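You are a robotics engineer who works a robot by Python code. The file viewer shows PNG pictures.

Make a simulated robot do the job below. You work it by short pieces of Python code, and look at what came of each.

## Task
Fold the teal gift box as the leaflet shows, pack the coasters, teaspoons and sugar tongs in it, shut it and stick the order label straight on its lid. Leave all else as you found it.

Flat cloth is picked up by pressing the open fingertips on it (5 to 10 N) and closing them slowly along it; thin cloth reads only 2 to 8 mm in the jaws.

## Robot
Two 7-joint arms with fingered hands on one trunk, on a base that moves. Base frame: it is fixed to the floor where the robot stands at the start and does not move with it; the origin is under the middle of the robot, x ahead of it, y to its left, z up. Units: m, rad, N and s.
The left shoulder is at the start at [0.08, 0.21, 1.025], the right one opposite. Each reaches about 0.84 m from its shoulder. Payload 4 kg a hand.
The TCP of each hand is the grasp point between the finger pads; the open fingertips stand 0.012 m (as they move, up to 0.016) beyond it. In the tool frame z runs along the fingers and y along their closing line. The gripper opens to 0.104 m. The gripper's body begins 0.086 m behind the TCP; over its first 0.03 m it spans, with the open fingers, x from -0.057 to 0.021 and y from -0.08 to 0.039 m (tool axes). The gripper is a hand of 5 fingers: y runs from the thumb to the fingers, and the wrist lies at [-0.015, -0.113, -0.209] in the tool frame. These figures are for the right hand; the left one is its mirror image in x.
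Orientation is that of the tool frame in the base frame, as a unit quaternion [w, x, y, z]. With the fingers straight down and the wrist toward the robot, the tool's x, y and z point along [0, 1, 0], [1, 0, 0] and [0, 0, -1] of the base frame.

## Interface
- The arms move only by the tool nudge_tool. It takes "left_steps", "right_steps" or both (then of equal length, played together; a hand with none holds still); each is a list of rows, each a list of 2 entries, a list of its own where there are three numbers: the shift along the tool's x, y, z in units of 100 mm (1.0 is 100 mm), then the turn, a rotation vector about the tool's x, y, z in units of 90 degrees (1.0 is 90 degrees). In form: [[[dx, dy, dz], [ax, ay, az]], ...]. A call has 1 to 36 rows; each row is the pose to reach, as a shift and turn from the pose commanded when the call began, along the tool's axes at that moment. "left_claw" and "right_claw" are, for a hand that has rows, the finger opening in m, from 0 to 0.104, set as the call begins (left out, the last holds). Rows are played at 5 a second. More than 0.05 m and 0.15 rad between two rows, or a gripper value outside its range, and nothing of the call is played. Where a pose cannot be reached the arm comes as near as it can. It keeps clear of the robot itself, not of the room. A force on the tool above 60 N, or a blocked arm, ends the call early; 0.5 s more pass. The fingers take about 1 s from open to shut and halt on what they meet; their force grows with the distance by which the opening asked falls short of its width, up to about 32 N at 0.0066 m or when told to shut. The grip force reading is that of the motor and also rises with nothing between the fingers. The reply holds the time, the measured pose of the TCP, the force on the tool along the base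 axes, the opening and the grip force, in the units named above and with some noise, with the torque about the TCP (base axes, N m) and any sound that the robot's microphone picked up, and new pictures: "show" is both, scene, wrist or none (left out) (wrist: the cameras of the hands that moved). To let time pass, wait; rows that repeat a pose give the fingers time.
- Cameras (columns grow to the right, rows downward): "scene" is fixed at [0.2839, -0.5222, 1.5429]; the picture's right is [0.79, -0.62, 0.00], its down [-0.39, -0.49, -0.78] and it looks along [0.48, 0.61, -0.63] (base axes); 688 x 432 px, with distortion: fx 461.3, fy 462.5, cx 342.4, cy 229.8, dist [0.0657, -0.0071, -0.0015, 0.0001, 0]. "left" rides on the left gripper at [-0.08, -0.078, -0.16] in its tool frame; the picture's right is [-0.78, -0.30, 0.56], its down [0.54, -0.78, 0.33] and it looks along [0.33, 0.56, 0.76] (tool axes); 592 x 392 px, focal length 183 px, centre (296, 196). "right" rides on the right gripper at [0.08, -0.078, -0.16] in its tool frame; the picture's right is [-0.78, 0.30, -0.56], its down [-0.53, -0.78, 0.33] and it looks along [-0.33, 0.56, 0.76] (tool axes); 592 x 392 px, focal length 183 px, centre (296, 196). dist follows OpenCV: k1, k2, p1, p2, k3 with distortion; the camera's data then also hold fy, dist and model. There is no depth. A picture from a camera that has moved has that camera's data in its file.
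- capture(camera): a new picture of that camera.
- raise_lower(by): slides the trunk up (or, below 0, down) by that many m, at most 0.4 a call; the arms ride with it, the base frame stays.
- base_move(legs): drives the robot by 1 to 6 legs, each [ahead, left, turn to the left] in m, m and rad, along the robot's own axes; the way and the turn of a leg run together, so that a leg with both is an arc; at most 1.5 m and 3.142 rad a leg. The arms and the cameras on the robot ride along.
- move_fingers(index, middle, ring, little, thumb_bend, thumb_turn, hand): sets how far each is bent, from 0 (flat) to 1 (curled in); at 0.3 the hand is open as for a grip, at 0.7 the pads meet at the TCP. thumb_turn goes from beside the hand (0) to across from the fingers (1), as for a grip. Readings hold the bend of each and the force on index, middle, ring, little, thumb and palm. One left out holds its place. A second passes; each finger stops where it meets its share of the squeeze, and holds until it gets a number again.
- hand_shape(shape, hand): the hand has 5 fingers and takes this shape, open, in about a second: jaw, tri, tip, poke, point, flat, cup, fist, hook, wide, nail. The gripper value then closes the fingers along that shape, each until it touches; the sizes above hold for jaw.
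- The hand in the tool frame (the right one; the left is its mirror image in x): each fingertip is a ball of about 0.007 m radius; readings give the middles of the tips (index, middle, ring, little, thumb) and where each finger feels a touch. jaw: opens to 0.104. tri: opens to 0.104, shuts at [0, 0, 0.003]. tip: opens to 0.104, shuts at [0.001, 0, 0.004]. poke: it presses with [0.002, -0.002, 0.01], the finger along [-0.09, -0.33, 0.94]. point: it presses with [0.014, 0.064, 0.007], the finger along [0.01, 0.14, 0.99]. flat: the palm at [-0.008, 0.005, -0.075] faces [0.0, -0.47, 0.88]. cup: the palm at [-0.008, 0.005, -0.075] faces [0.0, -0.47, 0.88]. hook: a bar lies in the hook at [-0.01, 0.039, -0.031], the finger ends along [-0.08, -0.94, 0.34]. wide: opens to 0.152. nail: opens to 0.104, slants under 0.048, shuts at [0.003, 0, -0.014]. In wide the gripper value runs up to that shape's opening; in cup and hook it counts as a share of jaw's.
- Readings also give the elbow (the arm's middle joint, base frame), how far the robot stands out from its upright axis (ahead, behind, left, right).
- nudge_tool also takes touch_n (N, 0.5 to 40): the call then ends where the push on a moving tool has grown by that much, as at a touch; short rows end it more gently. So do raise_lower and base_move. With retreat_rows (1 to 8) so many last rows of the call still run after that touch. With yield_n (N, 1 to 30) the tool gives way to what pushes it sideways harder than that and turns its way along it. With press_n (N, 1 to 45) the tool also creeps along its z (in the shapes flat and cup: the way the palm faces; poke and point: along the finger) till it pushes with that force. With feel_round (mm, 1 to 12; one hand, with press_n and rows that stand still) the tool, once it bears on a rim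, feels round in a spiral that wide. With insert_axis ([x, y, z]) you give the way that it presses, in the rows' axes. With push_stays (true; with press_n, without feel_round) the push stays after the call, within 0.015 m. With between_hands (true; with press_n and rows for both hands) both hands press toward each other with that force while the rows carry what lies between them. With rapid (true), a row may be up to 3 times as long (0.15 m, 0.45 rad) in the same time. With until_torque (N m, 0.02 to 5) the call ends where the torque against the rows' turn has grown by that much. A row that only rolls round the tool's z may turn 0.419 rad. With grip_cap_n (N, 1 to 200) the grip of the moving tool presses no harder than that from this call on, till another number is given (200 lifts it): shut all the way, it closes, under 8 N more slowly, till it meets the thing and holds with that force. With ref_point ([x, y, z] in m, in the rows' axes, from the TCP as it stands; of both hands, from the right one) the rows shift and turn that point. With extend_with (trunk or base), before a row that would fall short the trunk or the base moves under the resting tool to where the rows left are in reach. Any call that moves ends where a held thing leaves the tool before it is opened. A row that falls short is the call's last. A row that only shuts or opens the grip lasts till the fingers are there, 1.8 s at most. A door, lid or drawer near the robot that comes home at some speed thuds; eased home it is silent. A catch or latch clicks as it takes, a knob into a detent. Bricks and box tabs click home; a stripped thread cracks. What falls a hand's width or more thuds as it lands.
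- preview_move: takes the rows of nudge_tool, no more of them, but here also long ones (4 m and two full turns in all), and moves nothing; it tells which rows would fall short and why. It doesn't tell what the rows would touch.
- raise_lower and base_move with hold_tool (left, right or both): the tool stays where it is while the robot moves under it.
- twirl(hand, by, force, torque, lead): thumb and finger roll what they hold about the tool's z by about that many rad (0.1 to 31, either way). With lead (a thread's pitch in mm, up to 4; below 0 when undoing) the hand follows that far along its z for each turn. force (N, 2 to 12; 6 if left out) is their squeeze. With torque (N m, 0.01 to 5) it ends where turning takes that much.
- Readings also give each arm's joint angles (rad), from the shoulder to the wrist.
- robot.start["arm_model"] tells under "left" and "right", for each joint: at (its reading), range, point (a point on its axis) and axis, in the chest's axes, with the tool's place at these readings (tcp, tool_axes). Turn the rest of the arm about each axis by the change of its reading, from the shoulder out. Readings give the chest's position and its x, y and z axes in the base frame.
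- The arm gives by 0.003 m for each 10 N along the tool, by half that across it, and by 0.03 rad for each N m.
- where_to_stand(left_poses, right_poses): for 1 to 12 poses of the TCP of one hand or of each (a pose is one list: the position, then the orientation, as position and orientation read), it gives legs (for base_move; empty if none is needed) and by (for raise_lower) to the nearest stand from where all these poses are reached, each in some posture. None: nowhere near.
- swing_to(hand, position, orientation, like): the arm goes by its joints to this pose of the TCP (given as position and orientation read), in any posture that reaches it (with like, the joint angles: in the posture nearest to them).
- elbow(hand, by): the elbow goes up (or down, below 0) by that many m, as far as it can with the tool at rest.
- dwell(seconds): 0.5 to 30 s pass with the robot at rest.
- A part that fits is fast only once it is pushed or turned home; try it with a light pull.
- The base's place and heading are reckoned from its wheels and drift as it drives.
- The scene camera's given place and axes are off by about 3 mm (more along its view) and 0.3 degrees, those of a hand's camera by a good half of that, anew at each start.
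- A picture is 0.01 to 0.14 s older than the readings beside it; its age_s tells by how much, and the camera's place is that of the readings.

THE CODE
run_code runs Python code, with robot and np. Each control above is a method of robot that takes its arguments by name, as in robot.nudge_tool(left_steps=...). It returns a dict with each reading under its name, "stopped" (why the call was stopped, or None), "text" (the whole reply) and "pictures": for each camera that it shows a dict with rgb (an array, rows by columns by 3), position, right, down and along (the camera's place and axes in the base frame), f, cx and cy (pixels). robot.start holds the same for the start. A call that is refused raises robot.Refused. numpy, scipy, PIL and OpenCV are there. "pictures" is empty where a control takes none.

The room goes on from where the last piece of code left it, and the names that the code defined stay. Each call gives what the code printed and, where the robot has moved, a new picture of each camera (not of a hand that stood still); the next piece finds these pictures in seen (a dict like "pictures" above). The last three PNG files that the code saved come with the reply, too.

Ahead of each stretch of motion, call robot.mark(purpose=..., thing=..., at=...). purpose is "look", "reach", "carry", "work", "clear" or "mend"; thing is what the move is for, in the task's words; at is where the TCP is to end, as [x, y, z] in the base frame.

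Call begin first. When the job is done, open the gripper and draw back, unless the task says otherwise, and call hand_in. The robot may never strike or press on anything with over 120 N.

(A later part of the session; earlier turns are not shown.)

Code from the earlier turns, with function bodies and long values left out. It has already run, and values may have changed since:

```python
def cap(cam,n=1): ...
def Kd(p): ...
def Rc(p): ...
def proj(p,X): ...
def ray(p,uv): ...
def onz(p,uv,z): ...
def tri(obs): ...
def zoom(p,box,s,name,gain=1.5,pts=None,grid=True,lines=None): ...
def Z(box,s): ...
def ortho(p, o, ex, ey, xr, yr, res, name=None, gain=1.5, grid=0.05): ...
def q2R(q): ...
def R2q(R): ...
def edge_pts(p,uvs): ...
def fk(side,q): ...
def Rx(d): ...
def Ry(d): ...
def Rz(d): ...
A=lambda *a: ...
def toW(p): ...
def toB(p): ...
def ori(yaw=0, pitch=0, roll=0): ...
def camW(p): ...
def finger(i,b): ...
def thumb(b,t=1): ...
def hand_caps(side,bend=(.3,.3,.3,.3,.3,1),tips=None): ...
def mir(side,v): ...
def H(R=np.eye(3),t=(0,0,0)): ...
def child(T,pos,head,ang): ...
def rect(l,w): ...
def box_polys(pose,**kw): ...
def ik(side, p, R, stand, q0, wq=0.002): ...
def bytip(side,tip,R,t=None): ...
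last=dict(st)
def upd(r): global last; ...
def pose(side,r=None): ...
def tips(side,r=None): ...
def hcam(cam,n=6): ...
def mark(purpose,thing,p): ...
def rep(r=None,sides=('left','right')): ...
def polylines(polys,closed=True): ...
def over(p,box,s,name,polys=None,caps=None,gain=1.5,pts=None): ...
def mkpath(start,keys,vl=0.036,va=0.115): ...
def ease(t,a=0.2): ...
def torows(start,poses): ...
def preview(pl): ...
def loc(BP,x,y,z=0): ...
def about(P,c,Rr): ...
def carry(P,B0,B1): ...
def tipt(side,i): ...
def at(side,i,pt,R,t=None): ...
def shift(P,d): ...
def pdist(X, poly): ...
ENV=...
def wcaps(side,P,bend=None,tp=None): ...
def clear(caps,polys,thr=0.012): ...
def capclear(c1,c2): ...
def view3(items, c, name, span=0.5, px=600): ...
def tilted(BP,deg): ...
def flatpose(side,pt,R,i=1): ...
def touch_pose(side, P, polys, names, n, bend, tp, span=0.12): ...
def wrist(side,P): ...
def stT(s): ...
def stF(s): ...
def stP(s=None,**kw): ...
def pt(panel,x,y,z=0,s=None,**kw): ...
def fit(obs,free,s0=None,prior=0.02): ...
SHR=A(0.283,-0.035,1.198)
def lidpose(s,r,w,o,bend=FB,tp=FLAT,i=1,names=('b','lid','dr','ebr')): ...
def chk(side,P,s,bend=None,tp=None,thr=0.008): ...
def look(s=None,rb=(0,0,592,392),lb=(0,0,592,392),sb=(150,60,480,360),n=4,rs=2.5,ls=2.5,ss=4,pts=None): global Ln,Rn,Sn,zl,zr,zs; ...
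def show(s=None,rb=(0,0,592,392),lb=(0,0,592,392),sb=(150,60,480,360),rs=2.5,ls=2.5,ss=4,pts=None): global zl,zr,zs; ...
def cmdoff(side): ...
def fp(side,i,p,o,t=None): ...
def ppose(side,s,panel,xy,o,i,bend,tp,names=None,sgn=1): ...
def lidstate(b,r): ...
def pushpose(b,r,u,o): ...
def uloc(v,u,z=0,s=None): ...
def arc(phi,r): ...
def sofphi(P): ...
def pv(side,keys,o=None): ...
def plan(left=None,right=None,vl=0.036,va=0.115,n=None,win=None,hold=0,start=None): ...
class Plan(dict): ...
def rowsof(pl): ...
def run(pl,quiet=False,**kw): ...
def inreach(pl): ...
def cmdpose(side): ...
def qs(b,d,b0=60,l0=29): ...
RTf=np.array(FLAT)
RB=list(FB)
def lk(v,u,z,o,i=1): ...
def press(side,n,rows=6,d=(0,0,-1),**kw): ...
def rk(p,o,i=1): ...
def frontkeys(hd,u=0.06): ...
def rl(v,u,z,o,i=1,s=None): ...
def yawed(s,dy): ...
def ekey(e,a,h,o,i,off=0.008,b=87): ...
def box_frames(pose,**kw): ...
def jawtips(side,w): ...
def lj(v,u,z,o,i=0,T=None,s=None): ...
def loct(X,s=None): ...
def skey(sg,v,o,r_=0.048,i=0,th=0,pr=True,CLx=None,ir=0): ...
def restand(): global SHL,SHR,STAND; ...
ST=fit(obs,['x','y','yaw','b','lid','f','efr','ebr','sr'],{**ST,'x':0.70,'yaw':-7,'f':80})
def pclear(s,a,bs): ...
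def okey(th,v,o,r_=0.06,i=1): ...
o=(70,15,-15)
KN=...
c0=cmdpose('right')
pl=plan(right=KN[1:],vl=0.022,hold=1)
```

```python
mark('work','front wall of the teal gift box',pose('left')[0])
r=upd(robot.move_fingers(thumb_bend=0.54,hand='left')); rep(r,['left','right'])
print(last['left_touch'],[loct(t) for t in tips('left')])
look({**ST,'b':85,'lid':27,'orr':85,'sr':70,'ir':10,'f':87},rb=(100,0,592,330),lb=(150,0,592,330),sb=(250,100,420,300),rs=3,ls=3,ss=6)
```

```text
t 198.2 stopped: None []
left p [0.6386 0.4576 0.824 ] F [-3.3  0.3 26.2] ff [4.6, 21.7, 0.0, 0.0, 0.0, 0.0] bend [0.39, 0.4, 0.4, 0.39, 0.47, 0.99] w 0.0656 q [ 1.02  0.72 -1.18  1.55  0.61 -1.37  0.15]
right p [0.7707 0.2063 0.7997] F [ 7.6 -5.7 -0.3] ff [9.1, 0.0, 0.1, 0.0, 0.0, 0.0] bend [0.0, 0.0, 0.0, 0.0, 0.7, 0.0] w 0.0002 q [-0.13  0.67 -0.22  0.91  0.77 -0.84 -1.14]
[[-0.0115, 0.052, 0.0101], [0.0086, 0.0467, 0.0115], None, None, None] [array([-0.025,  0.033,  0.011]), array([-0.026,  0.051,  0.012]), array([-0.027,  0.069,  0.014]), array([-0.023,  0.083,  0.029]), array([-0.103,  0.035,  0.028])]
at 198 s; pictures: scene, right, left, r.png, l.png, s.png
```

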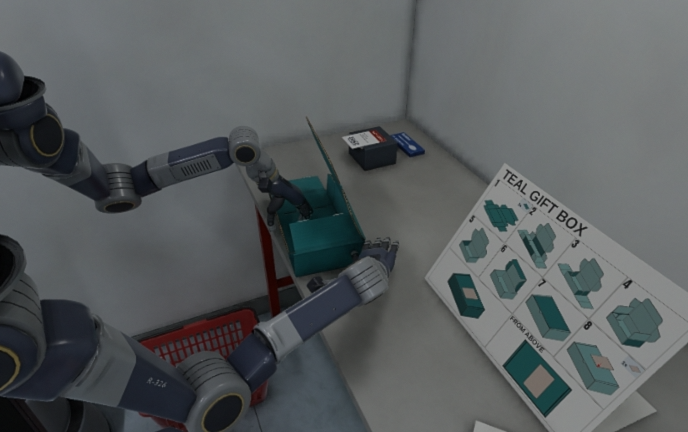

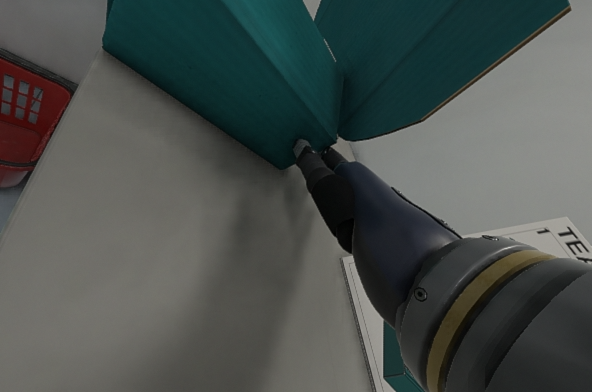

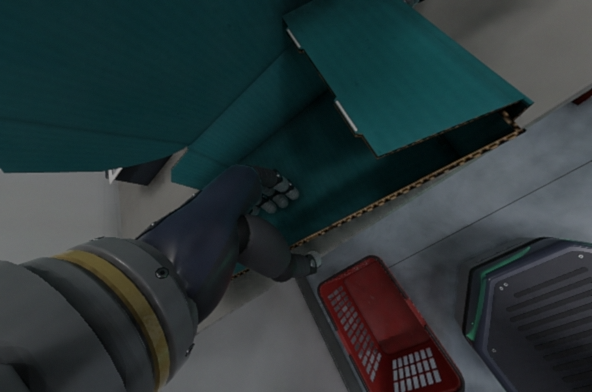

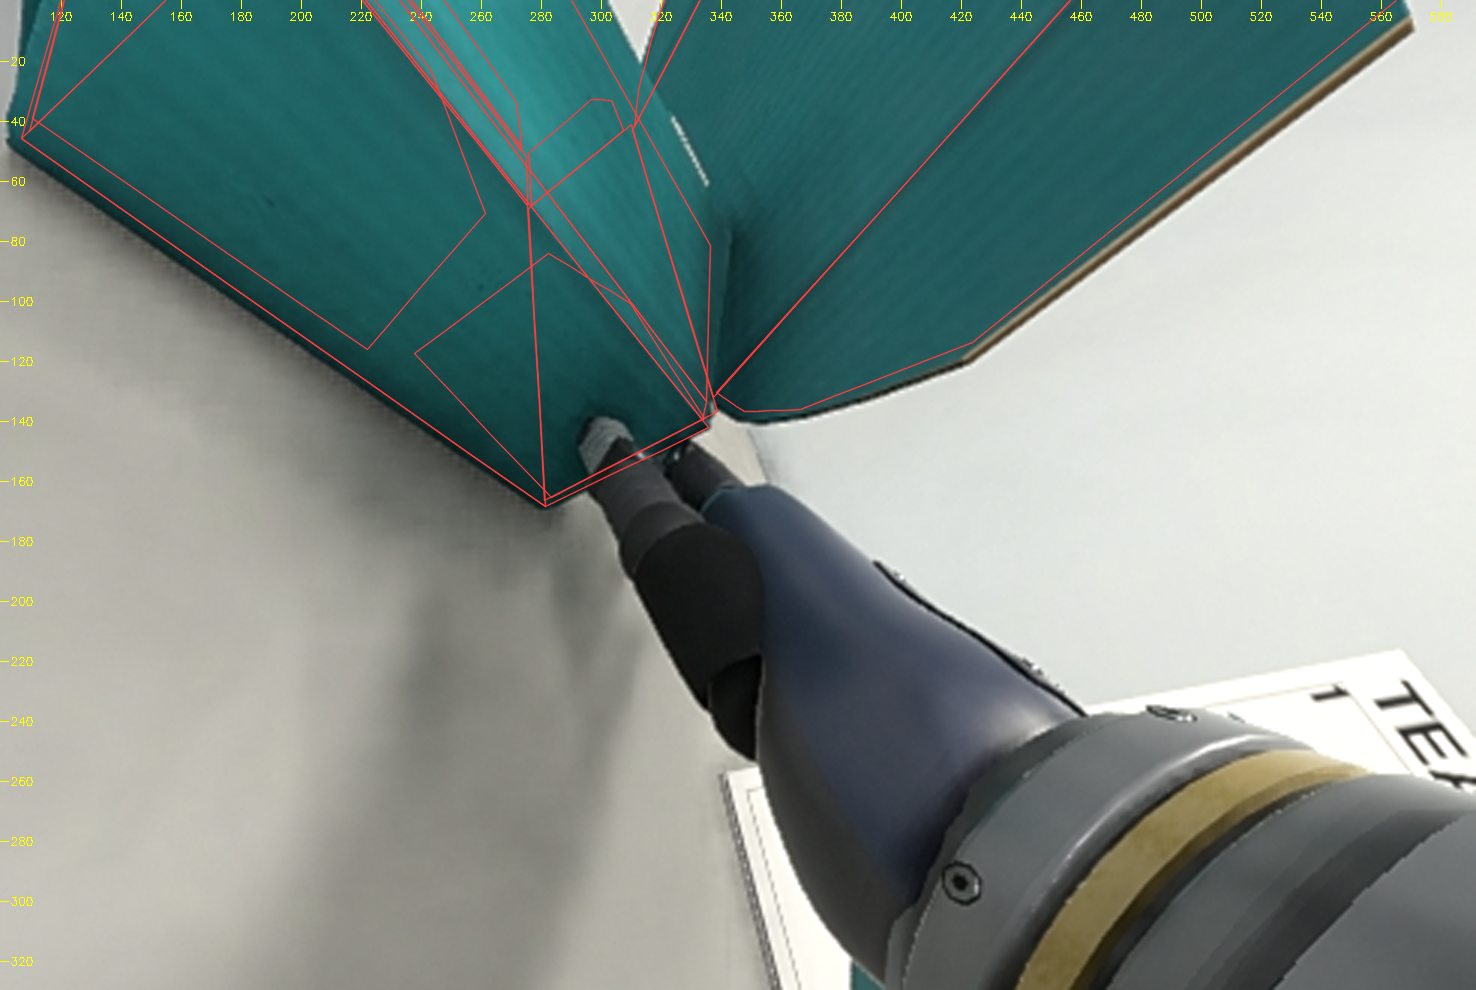

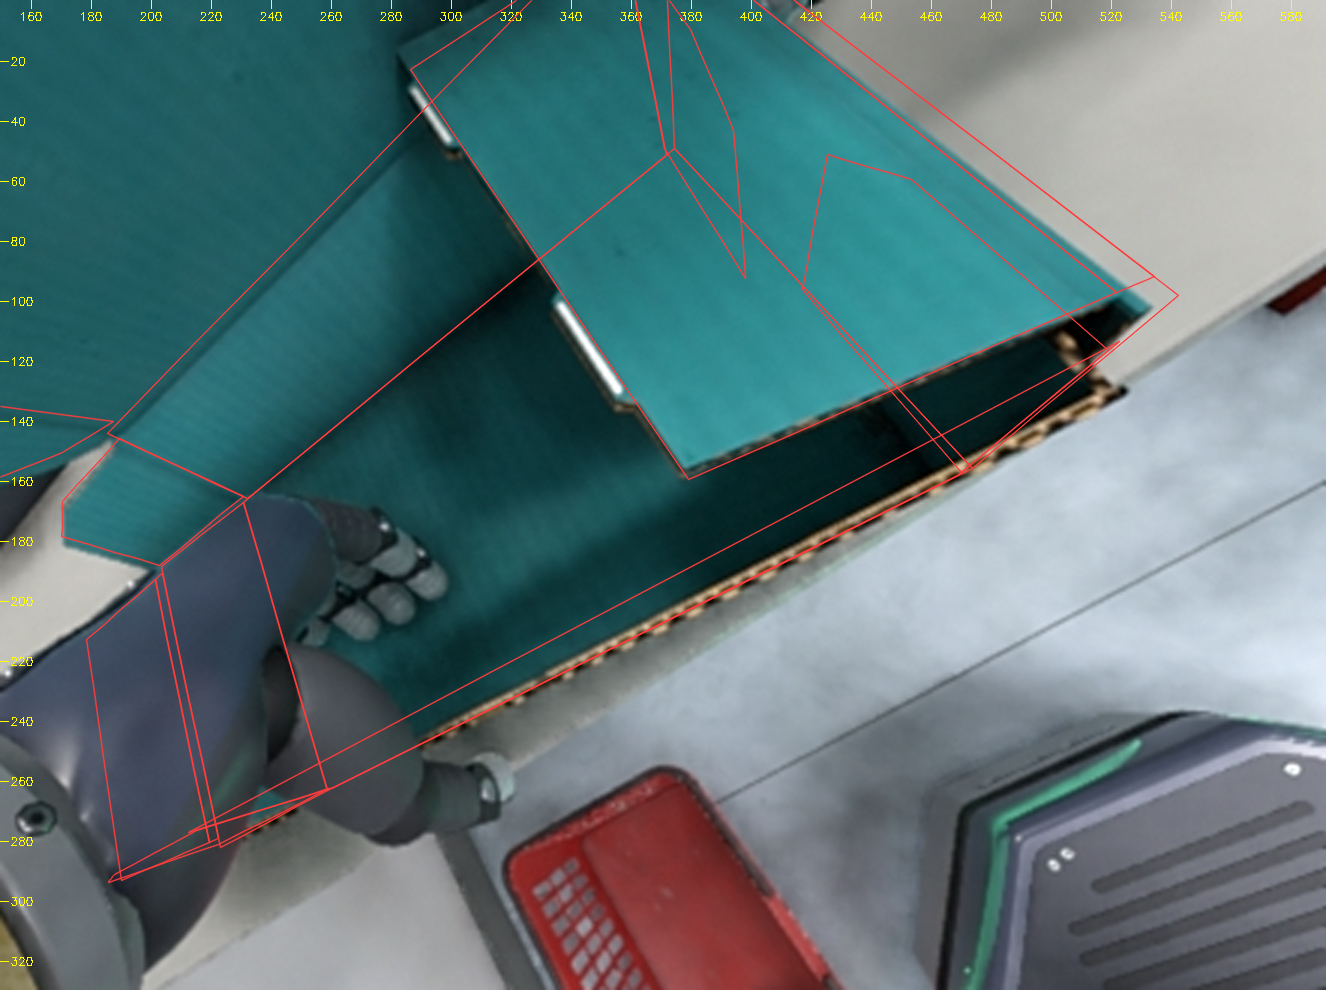

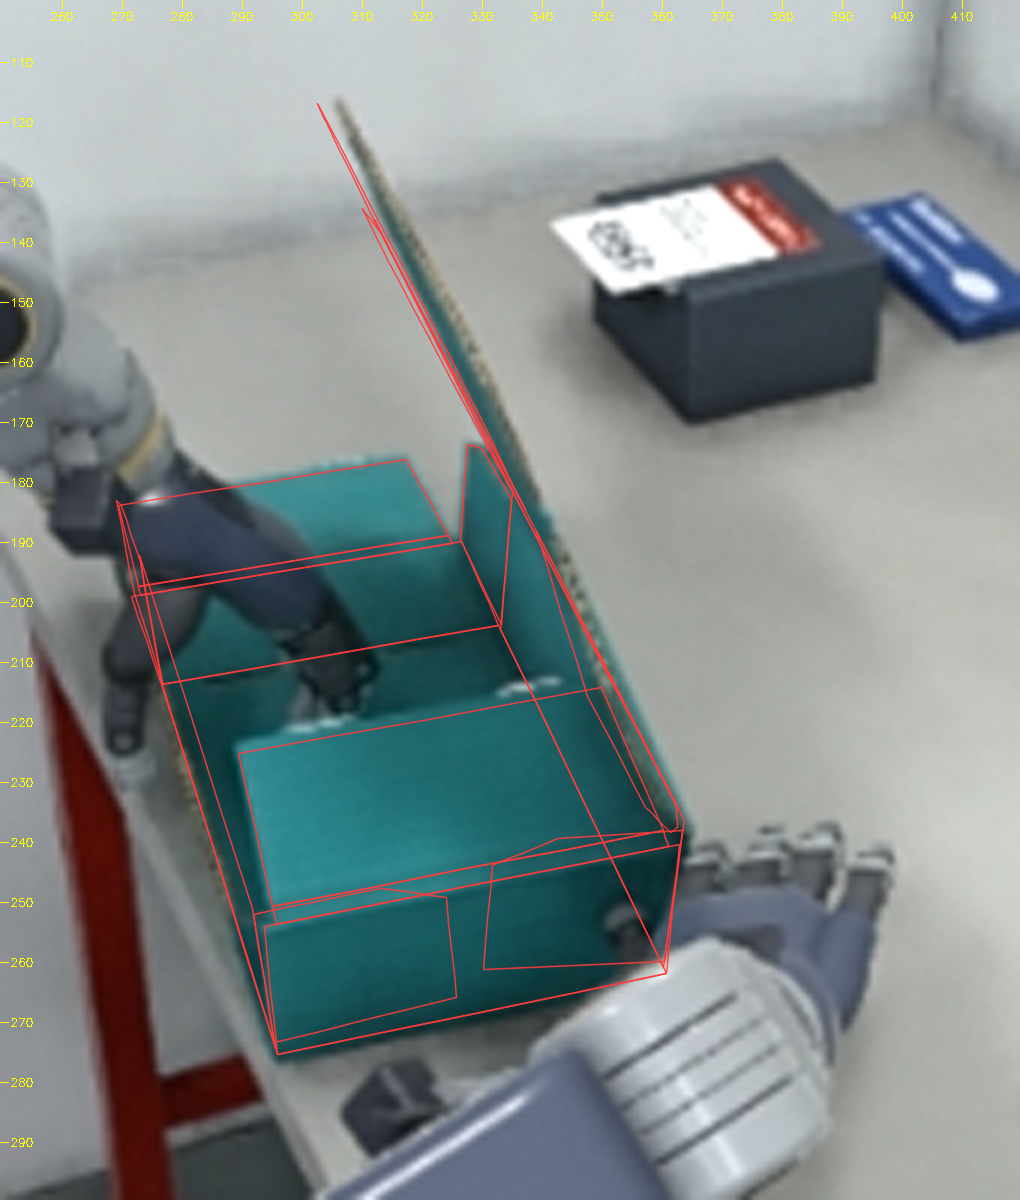

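```python
ST.update(b=85,lid=26,f=81,orr=85,sr=65,ir=11,efr=88,ebr=88,y=0.4100)
Tq=jawtips('right',0.104)[0].copy(); Tq[4]=jawtips('right',0)[0][4]; Bq=[.3,.3,.3,.3,.7,1]
def rq(v,u,z,o,i=4,T=None,s=None):
    s=s or ST; return at('right',i,uloc(v,u,z,s),ori(o[0]+s['yaw'],o[1],o[2]),(Tq if T is None else T)[i])
def chk(P,B,T,s=None,thr=0.012,ex=()):
    C=wcaps('right',P,B,T); return clear(C,{**{k:v for k,v in stP(s).items() if k not in ex},**ENV},thr)
h=84; v=-0.046
KQ=[rq(v,-0.235,0.075,(h,38,0)),rq(v,-0.185,0.040,(h,40,0)),rq(v,-0.155,0.039,(h,39,0)),rq(v,-0.133,0.040,(h,34,0)),rq(v,-0.132,0.040,(h,18,0)),rq(v,-0.132,0.040,(h,5,0))]
SS=[dict(orr=50),dict(orr=52,sr=80,ir=20),dict(orr=66,sr=85,ir=22),dict(orr=88,sr=80,ir=18),dict(orr=90,sr=90,ir=22),dict(orr=90,sr=95,ir=35)]
for P,d in zip(KQ,SS):
    print([loct(P[0]+P[1]@t) for t in Tq[[0,1,3,4]]],round(np.linalg.norm(wrist('right',P)-SHR),3),chk(P,Bq,Tq,{**ST,'b':88,**d},0.015))
print('flat at K0',chk(KQ[0],RB,RTf,{**ST,'orr':50,'b':85},0.03))
KO2=[rl(0.098,-0.125,0.052,(70,15,-15),i=0),rl(0.075,-0.205,0.07,(72,18,-12),i=0),rl(0.02,-0.225,0.11,(78,28,-5),i=0),KQ[0]]
pl=plan(right=KO2,start={'right':cmdpose('right')}); print(len(pl['right']),inreach(pl))
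for P in pl['right']: print(loct(P[0]+P[1]@RTf[0]),chk(P,RB,RTf,{**ST,'orr':50,'b':82},0.015))
print(pv('right',KO2+KQ[1:]))
```

```text
[array([-0.046, -0.182,  0.116]), array([-0.029, -0.183,  0.115]), array([ 0.001, -0.202,  0.132]), array([-0.046, -0.235,  0.075])] 0.441 {}
[array([-0.047, -0.133,  0.083]), array([-0.03 , -0.134,  0.082]), array([ 0.   , -0.154,  0.099]), array([-0.046, -0.185,  0.04 ])] 0.471 {'f1/ir': -2, 'f0/ir': -2, 'f2/ir': 3, 'f0/efr': 9, 'f1/efr': 11}
[array([-0.047, -0.103,  0.081]), array([-0.03 , -0.104,  0.08 ]), array([ 0.001, -0.123,  0.097]), array([-0.046, -0.155,  0.039])] 0.477 {'f1/ir': -1, 'f0/ir': 0, 'f2/ir': 3, 'f0/efr': 7, 'th/orr': 7, 'f1/efr': 9, 'th/sr': 15, 'f2/efr': 15}
[array([-0.046, -0.077,  0.077]), array([-0.029, -0.078,  0.077]), array([ 0.001, -0.096,  0.095]), array([-0.046, -0.133,  0.04 ])] 0.478 {'f1/ir': 0, 'f0/ir': 1, 'th/orr': 2, 'f2/ir': 4, 'th/efr': 6}
[array([-0.045, -0.068,  0.061]), array([-0.028, -0.069,  0.06 ]), array([ 0.003, -0.082,  0.081]), array([-0.046, -0.132,  0.04 ])] 0.474 {'f1/ir': -1, 'f0/ir': 0, 'f2/ir': 2, 'th/orr': 2, 'th/efr': 5, 'f3/ir': 14}
[array([-0.045, -0.065,  0.046]), array([-0.028, -0.067,  0.045]), array([ 0.003, -0.074,  0.068]), array([-0.046, -0.132,  0.04 ])] 0.485 {'th/orr': 2, 'f1/ir': 4, 'th/efr': 5, 'f0/ir': 6, 'f2/ir': 6, 'th/sr': 10}
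flat at K0 {}
11 True
[ 0.094 -0.108  0.047] {'th/sr': -8, 'f0/ir': -8, 'th/orr': -6, 'th/ir': -5, 'f0/b': -4, 'f0/ebr': -4, 'f0/sr': -2, 'f0/orr': 5, 'palm/ir': 7, 'palm/sr': 7, 'f1/ir': 9, 'palm/orr': 10, 'f1/sr': 12, 'th/ebr': 12, 'f1/orr': 15}
[ 0.098 -0.129  0.053] {'th/sr': -7, 'th/orr': -4, 'th/ir': -4, 'f0/ir': 1, 'f0/sr': 2, 'f0/orr': 5, 'f0/ebr': 9, 'f0/b': 9}
[ 0.094 -0.168  0.06 ] {'f0/orr': 8, 'f0/sr': 11, 'f0/ir': 12}
[ 0.081 -0.2    0.067] {}
[ 0.062 -0.21   0.08 ] {}
[ 0.037 -0.219  0.097] {}
[ 0.014 -0.226  0.114] {}
[-0.008 -0.218  0.13 ] {}
[-0.03  -0.196  0.146] {}
[-0.046 -0.176  0.157] {}
[-0.051 -0.169  0.161] {}
every row is in reach
at 198 s; pictures: scene
```

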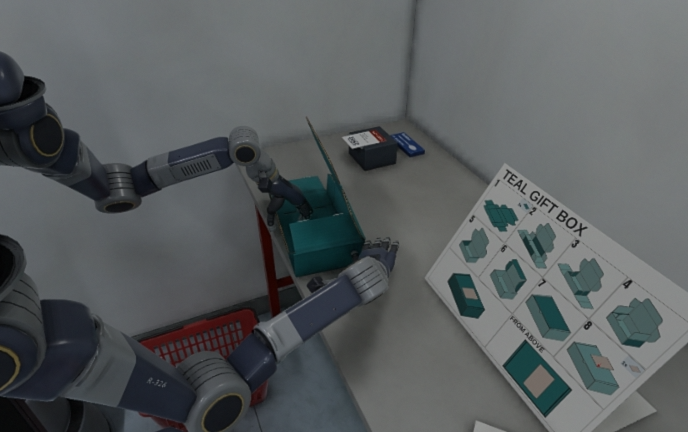

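```python
mark('reach','right side wall of the teal gift box',KQ[0][0])
pl=plan(right=KO2,start={'right':cmdpose('right')},vl=0.03); assert inreach(pl)
r=run(pl)
if r['stopped'] is None:
    r=upd(robot.move_fingers(index=.3,middle=.3,ring=.3,little=.3,thumb_bend=.7,thumb_turn=1,hand='right')); rep(r,['left','right'])
print(last['right_fingertips'])
look({**ST,'b':82,'orr':50},rb=(100,0,592,330),lb=(150,0,592,330),sb=(250,100,420,300),rs=3,ls=3,ss=6)
```

```text
t 201.6 stopped: None []
right p [0.6326 0.1873 0.8871] F [-0.3  0.4  0.7] ff [0.1, 0.0, 0.0, 0.1, 0.0, 0.0] bend [0.0, 0.0, 0.0, 0.0, 0.7, 0.0] w 0.0002 q [ 0.05  0.39 -0.1   1.35  1.29 -1.36 -1.31]
["right joints allow a turn about the tool's z of: [2.967, -2.094]"]
 err right [1.9 0.4 4.6] mm [-0.6  0.8 -0.1] rows 12
t 202.9 stopped: None []
left p [0.6381 0.4575 0.8235] F [-3.7 -0.3 26.7] ff [3.6, 22.2, 0.1, 0.0, 0.3, 0.0] bend [0.39, 0.4, 0.4, 0.39, 0.54, 0.99] w 0.0585 q [ 1.02  0.72 -1.18  1.54  0.61 -1.37  0.15]
right p [0.6327 0.1872 0.8871] F [ 0.4 -0.6 -0.2] ff [0.0, 0.1, 0.0, 0.0, 0.0, 0.0] bend [0.22, 0.15, 0.3, 0.27, 0.83, 0.28] w 0.0807 q [ 0.05  0.39 -0.1   1.35  1.29 -1.36 -1.31]
[[0.0061, 0.0709, -0.0023], [-0.0115, 0.0823, -0.0002], [-0.0266, 0.0601, -0.0004], [-0.0465, 0.058, -0.0203], [0.0739, 0.0067, -0.0282]]
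at 203 s; pictures: scene, right, left, r.png, l.png, s.png
```

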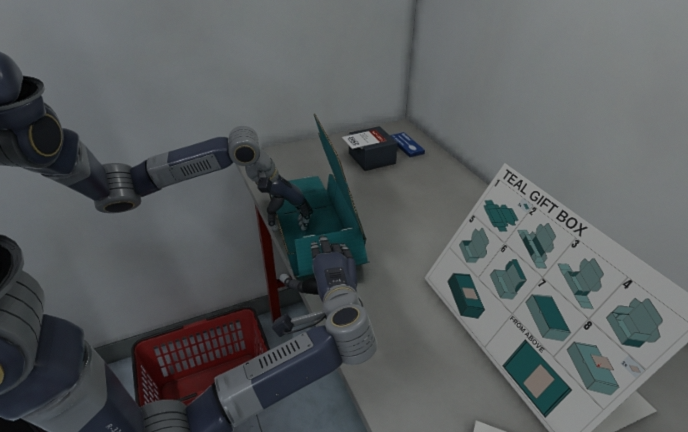

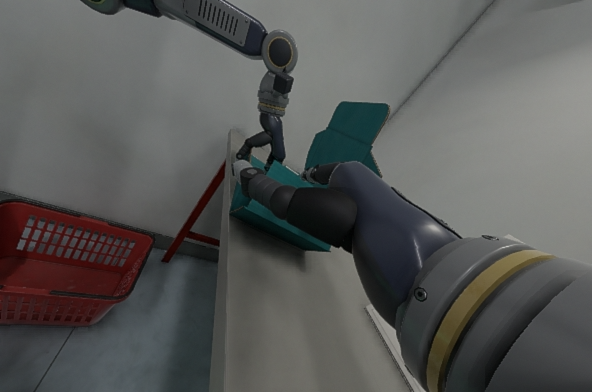

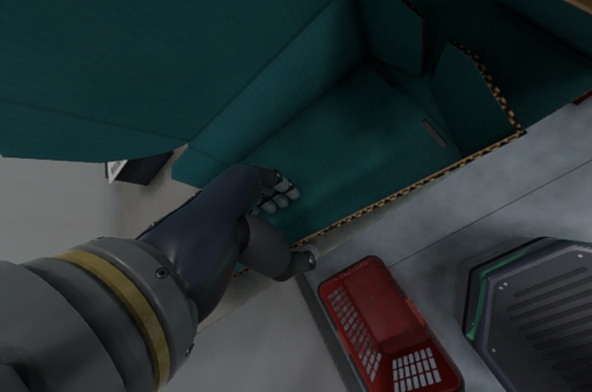

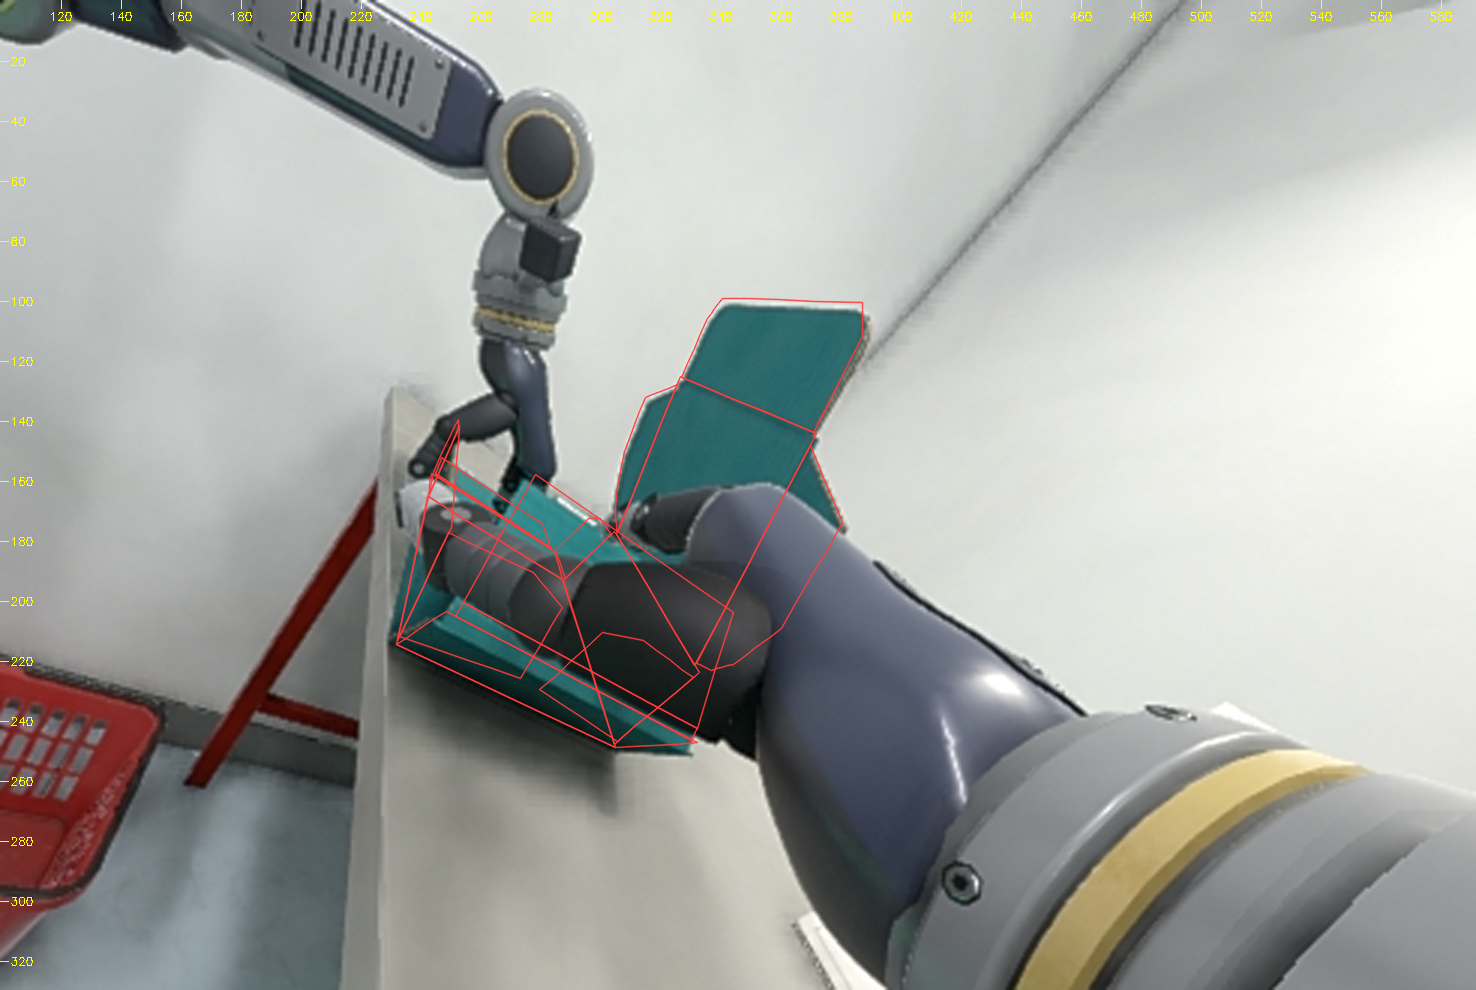

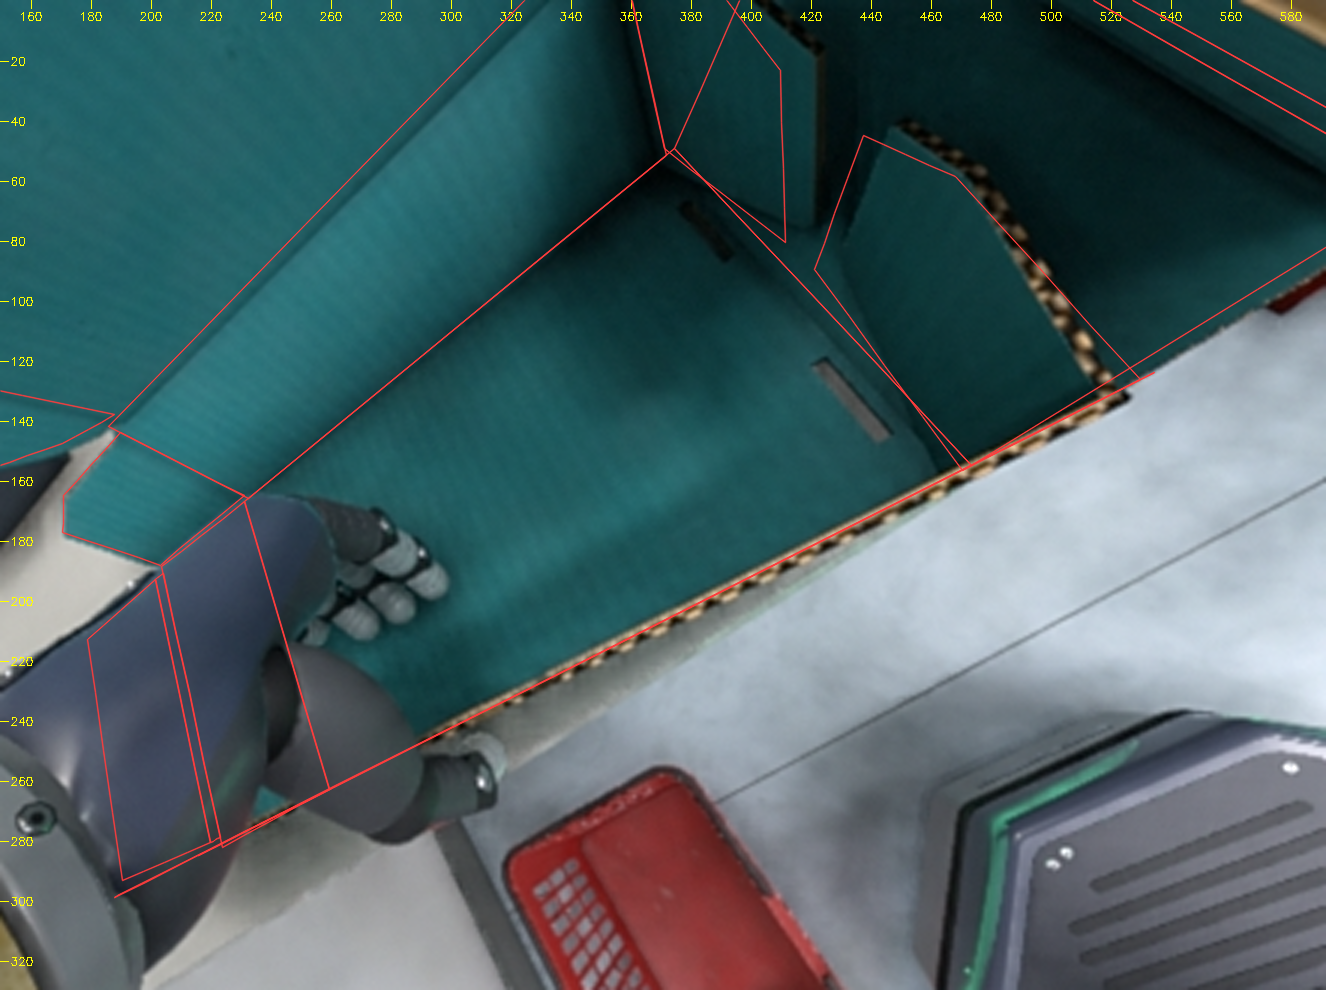

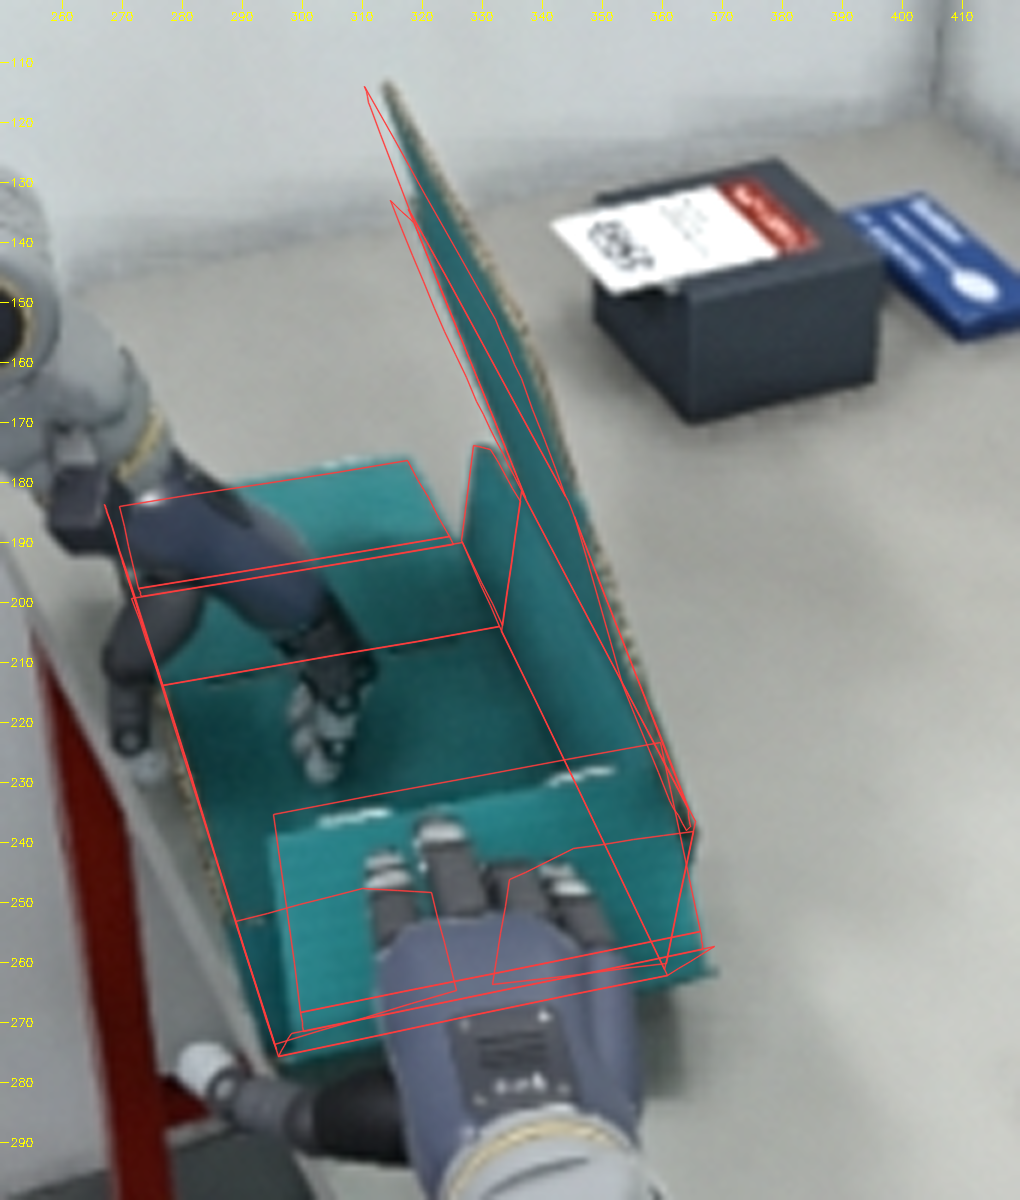

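```python
import time
time.sleep(1.5)
r=robot.capture(camera='scene'); print(r['text'][:1800]); print([k for k in r])
```

```text
taken
['stopped', 'text', 'taken', 'pictures']
at 203 s; pictures: none, as the robot has not moved
```

```python
ST.update(b=80,orr=44,efr=80,ebr=76)
P=rq(v,-0.218,0.042,(h,42,0)); print(chk(P,Bq,Tq,ST,0.02),[loct(P[0]+P[1]@t) for t in Tq])
mark('reach','right side wall of the teal gift box',P[0])
pl=plan(right=[P],n=6); assert inreach(pl)
r=run(pl,grip_cap_n=200); print(last['right_fingertips'])
```

```text
{'f0/ir': 5, 'f1/ir': 6, 'f2/ir': 11} [array([-0.047, -0.168,  0.087]), array([-0.03 , -0.169,  0.086]), array([-0.013, -0.173,  0.09 ]), array([ 0.   , -0.189,  0.102]), array([-0.046, -0.218,  0.042])]
t 204.6 stopped: None []
right p [0.6321 0.2024 0.8479] F [-0.5 -0.5  0.2] ff [0.1, 0.0, 0.1, 0.1, 0.1, 0.1] bend [0.31, 0.3, 0.3, 0.3, 0.76, 0.28] w 0.0768 q [ 0.02  0.35 -0.09  1.21  1.4  -1.28 -1.52]
["right joints allow a turn about the tool's z of: [4.014, -1.92]"]
 err right [-0.5 -0.9 -1.9] mm [ 0.1 -0.1 -0. ] rows 6
[[0.0066, 0.0571, 0.003], [-0.0106, 0.059, 0.0046], [-0.0275, 0.0589, -0.0002], [-0.0484, 0.056, -0.0193], [0.0681, -0.0071, -0.0179]]
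at 205 s; pictures: scene, right
```

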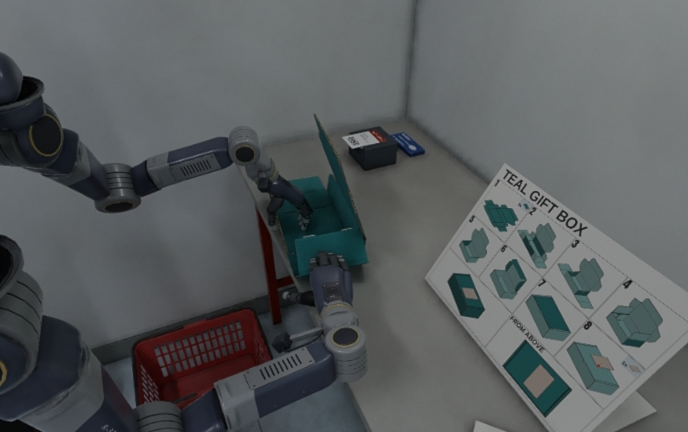

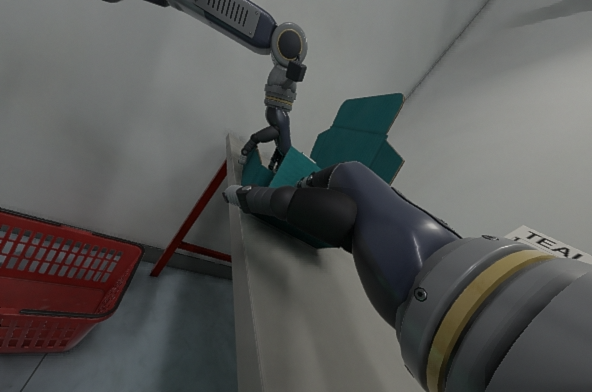

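```python
r=upd(robot.move_fingers(thumb_bend=.7,thumb_turn=1,hand='right')); rep(r,['right']); print(last['right_fingertips']); print(r['text'][:300])
```

```text
t 205.8 stopped: None []
right p [0.632  0.2023 0.8479] F [0.3 0.3 0.4] ff [0.1, 0.0, 0.0, 0.0, 0.0, 0.1] bend [0.31, 0.3, 0.3, 0.3, 0.77, 0.29] w 0.0774 q [ 0.02  0.35 -0.09  1.21  1.4  -1.28 -1.52]
[[0.0066, 0.0571, 0.003], [-0.0106, 0.059, 0.0046], [-0.0275, 0.0589, -0.0002], [-0.0484, 0.056, -0.0193], [0.0692, -0.0069, -0.0193]]
time: 205.8
left_position: [0.7318, 0.2844, 0.8235]
left_orientation: [-0.084, 0.808, 0.58, -0.061]
left_ft_force: [-3.1, 1.0, 25.2]
left_mean force: [-3.39, 1.06, 25.63]
left_moment: [-0.17, -1.12, 0.01]
left_grip_width: 0.0589
left_grip_force: 13.6
left_shape: fingers
left_bend: [0.39, 0.4, 0.4, 0
at 206 s; pictures: scene
```

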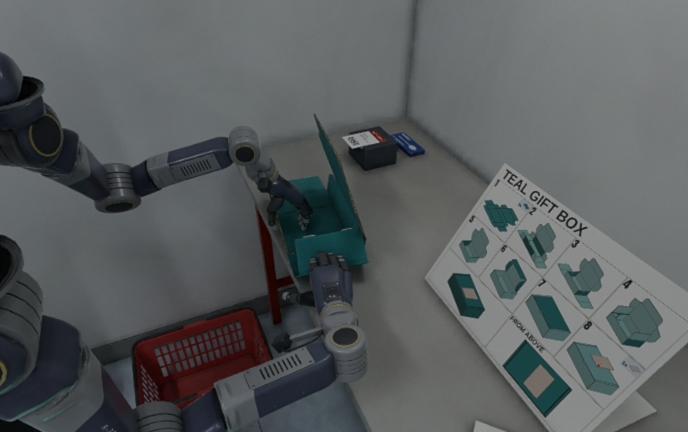

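```python
P=shift(pose('right'),A(0,-0.004,0.028)); To,Bo=jawtips('right',0.104); print([loct(P[0]+P[1]@t) for t in To],chk(P,Bo,To,ST,0.02))
mark('reach','right side wall of the teal gift box',P[0])
r=run(plan(right=[P],n=2))
r=upd(robot.hand_shape(shape='jaw',hand='right')); rep(r,['right']); print(last['right_fingertips'])
```

```text
[array([-0.047, -0.173,  0.113]), array([-0.03 , -0.174,  0.112]), array([-0.013, -0.178,  0.116]), array([ 0.   , -0.194,  0.128]), array([-0.05 , -0.262,  0.034])] {}
t 206.9 stopped: stopped in row 2 (left hand): the held thing left the tool; the commanded pose is now the measured one []
right p [0.6331 0.2    0.8743] F [ 0.3 -0.3 -0.1] ff [0.0, 0.0, 0.0, 0.0, 0.1, 0.0] bend [0.31, 0.3, 0.3, 0.3, 0.75, 0.34] w 0.0764 q [ 0.03  0.36 -0.09  1.29  1.38 -1.31 -1.43]
["right joints allow a turn about the tool's z of: [3.142, -2.094]", 'stopped in row 2 (left hand): the held thing left the tool; the commanded pose is now the measured one']
 err right [ 1.1  1.7 -1.6] mm [-0.3  0.2  0.1] rows 2
t 207.8 stopped: None []
right p [0.6314 0.1992 0.8728] F [ 0.3 -0.4 -0.3] ff [0.0, 0.0, 0.0, 0.0, 0.0, 0.1] bend [0.31, 0.3, 0.3, 0.3, 0.31, 0.95] w 0.102 q [ 0.03  0.36 -0.09  1.29  1.38 -1.31 -1.43]
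[[0.0066, 0.0571, 0.003], [-0.0106, 0.059, 0.0046], [-0.0275, 0.0589, -0.0002], [-0.0436, 0.0568, -0.0188], [0.0026, -0.0575, 0.0019]]
at 208 s; pictures: scene, right
```

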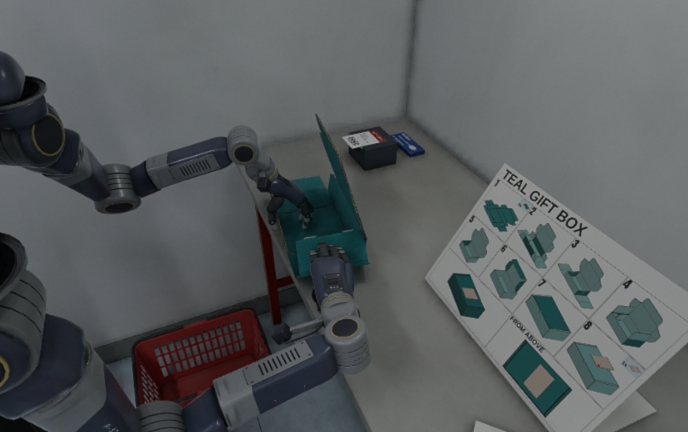

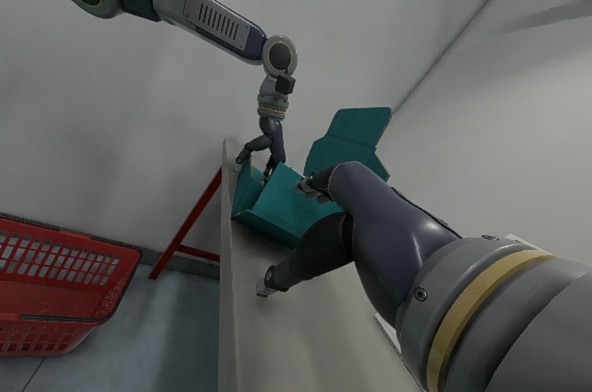

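```python
print(last['left_bend'],last['left_finger forces'],last['left_ft_force'])
mark('work','front wall of the teal gift box',pose('left')[0])
r=upd(robot.move_fingers(thumb_bend=0.62,hand='left')); rep(r,['left'])
mark('reach','right side wall of the teal gift box',KQ[1][0])
r=upd(robot.move_fingers(thumb_bend=0.7,hand='right')); rep(r,['left','right']); print(last['right_fingertips'],last['left_touch'])
look({**ST,'f':87},rb=(100,0,592,330),lb=(150,0,592,330),sb=(250,100,420,300),rs=3,ls=3,ss=6)
```

```text
[0.38, 0.33, 0.4, 0.39, 0.54, 0.99] [0.0, 7.7, 0.0, 0.1, 0.2, 0.1] [-1.4, 0.5, 7.8]
t 208.9 stopped: None []
left p [0.6408 0.4596 0.8262] F [-2.6  1.   7.5] ff [0.0, 8.9, 0.1, 0.1, 2.8, 0.0] bend [0.38, 0.3, 0.4, 0.39, 0.47, 0.99] w 0.0461 q [ 1.03  0.71 -1.18  1.57  0.6  -1.36  0.15]
t 210.7 stopped: None []
left p [0.641  0.4595 0.8261] F [-1.5  1.1  6.5] ff [0.0, 8.2, 0.0, 0.0, 2.7, 0.0] bend [0.38, 0.3, 0.4, 0.39, 0.48, 0.99] w 0.0465 q [ 1.03  0.71 -1.18  1.57  0.6  -1.36  0.15]
right p [0.631  0.1978 0.8741] F [-0.3  0.4 -0.9] ff [0.0, 0.0, 0.0, 0.0, 0.0, 0.1] bend [0.31, 0.3, 0.3, 0.32, 0.72, 0.98] w 0.0511 q [ 0.03  0.36 -0.08  1.3   1.38 -1.31 -1.43]
[[0.0066, 0.0571, 0.003], [-0.0106, 0.059, 0.0046], [-0.0275, 0.0589, -0.0002], [-0.0417, 0.0559, -0.0188], [0.0055, -0.009, 0.003]] [None, [0.0084, 0.0627, 0.0112], None, None, [-0.0039, -0.0069, 0.0015]]
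at 211 s; pictures: scene, right, left, r.png, l.png, s.png
```

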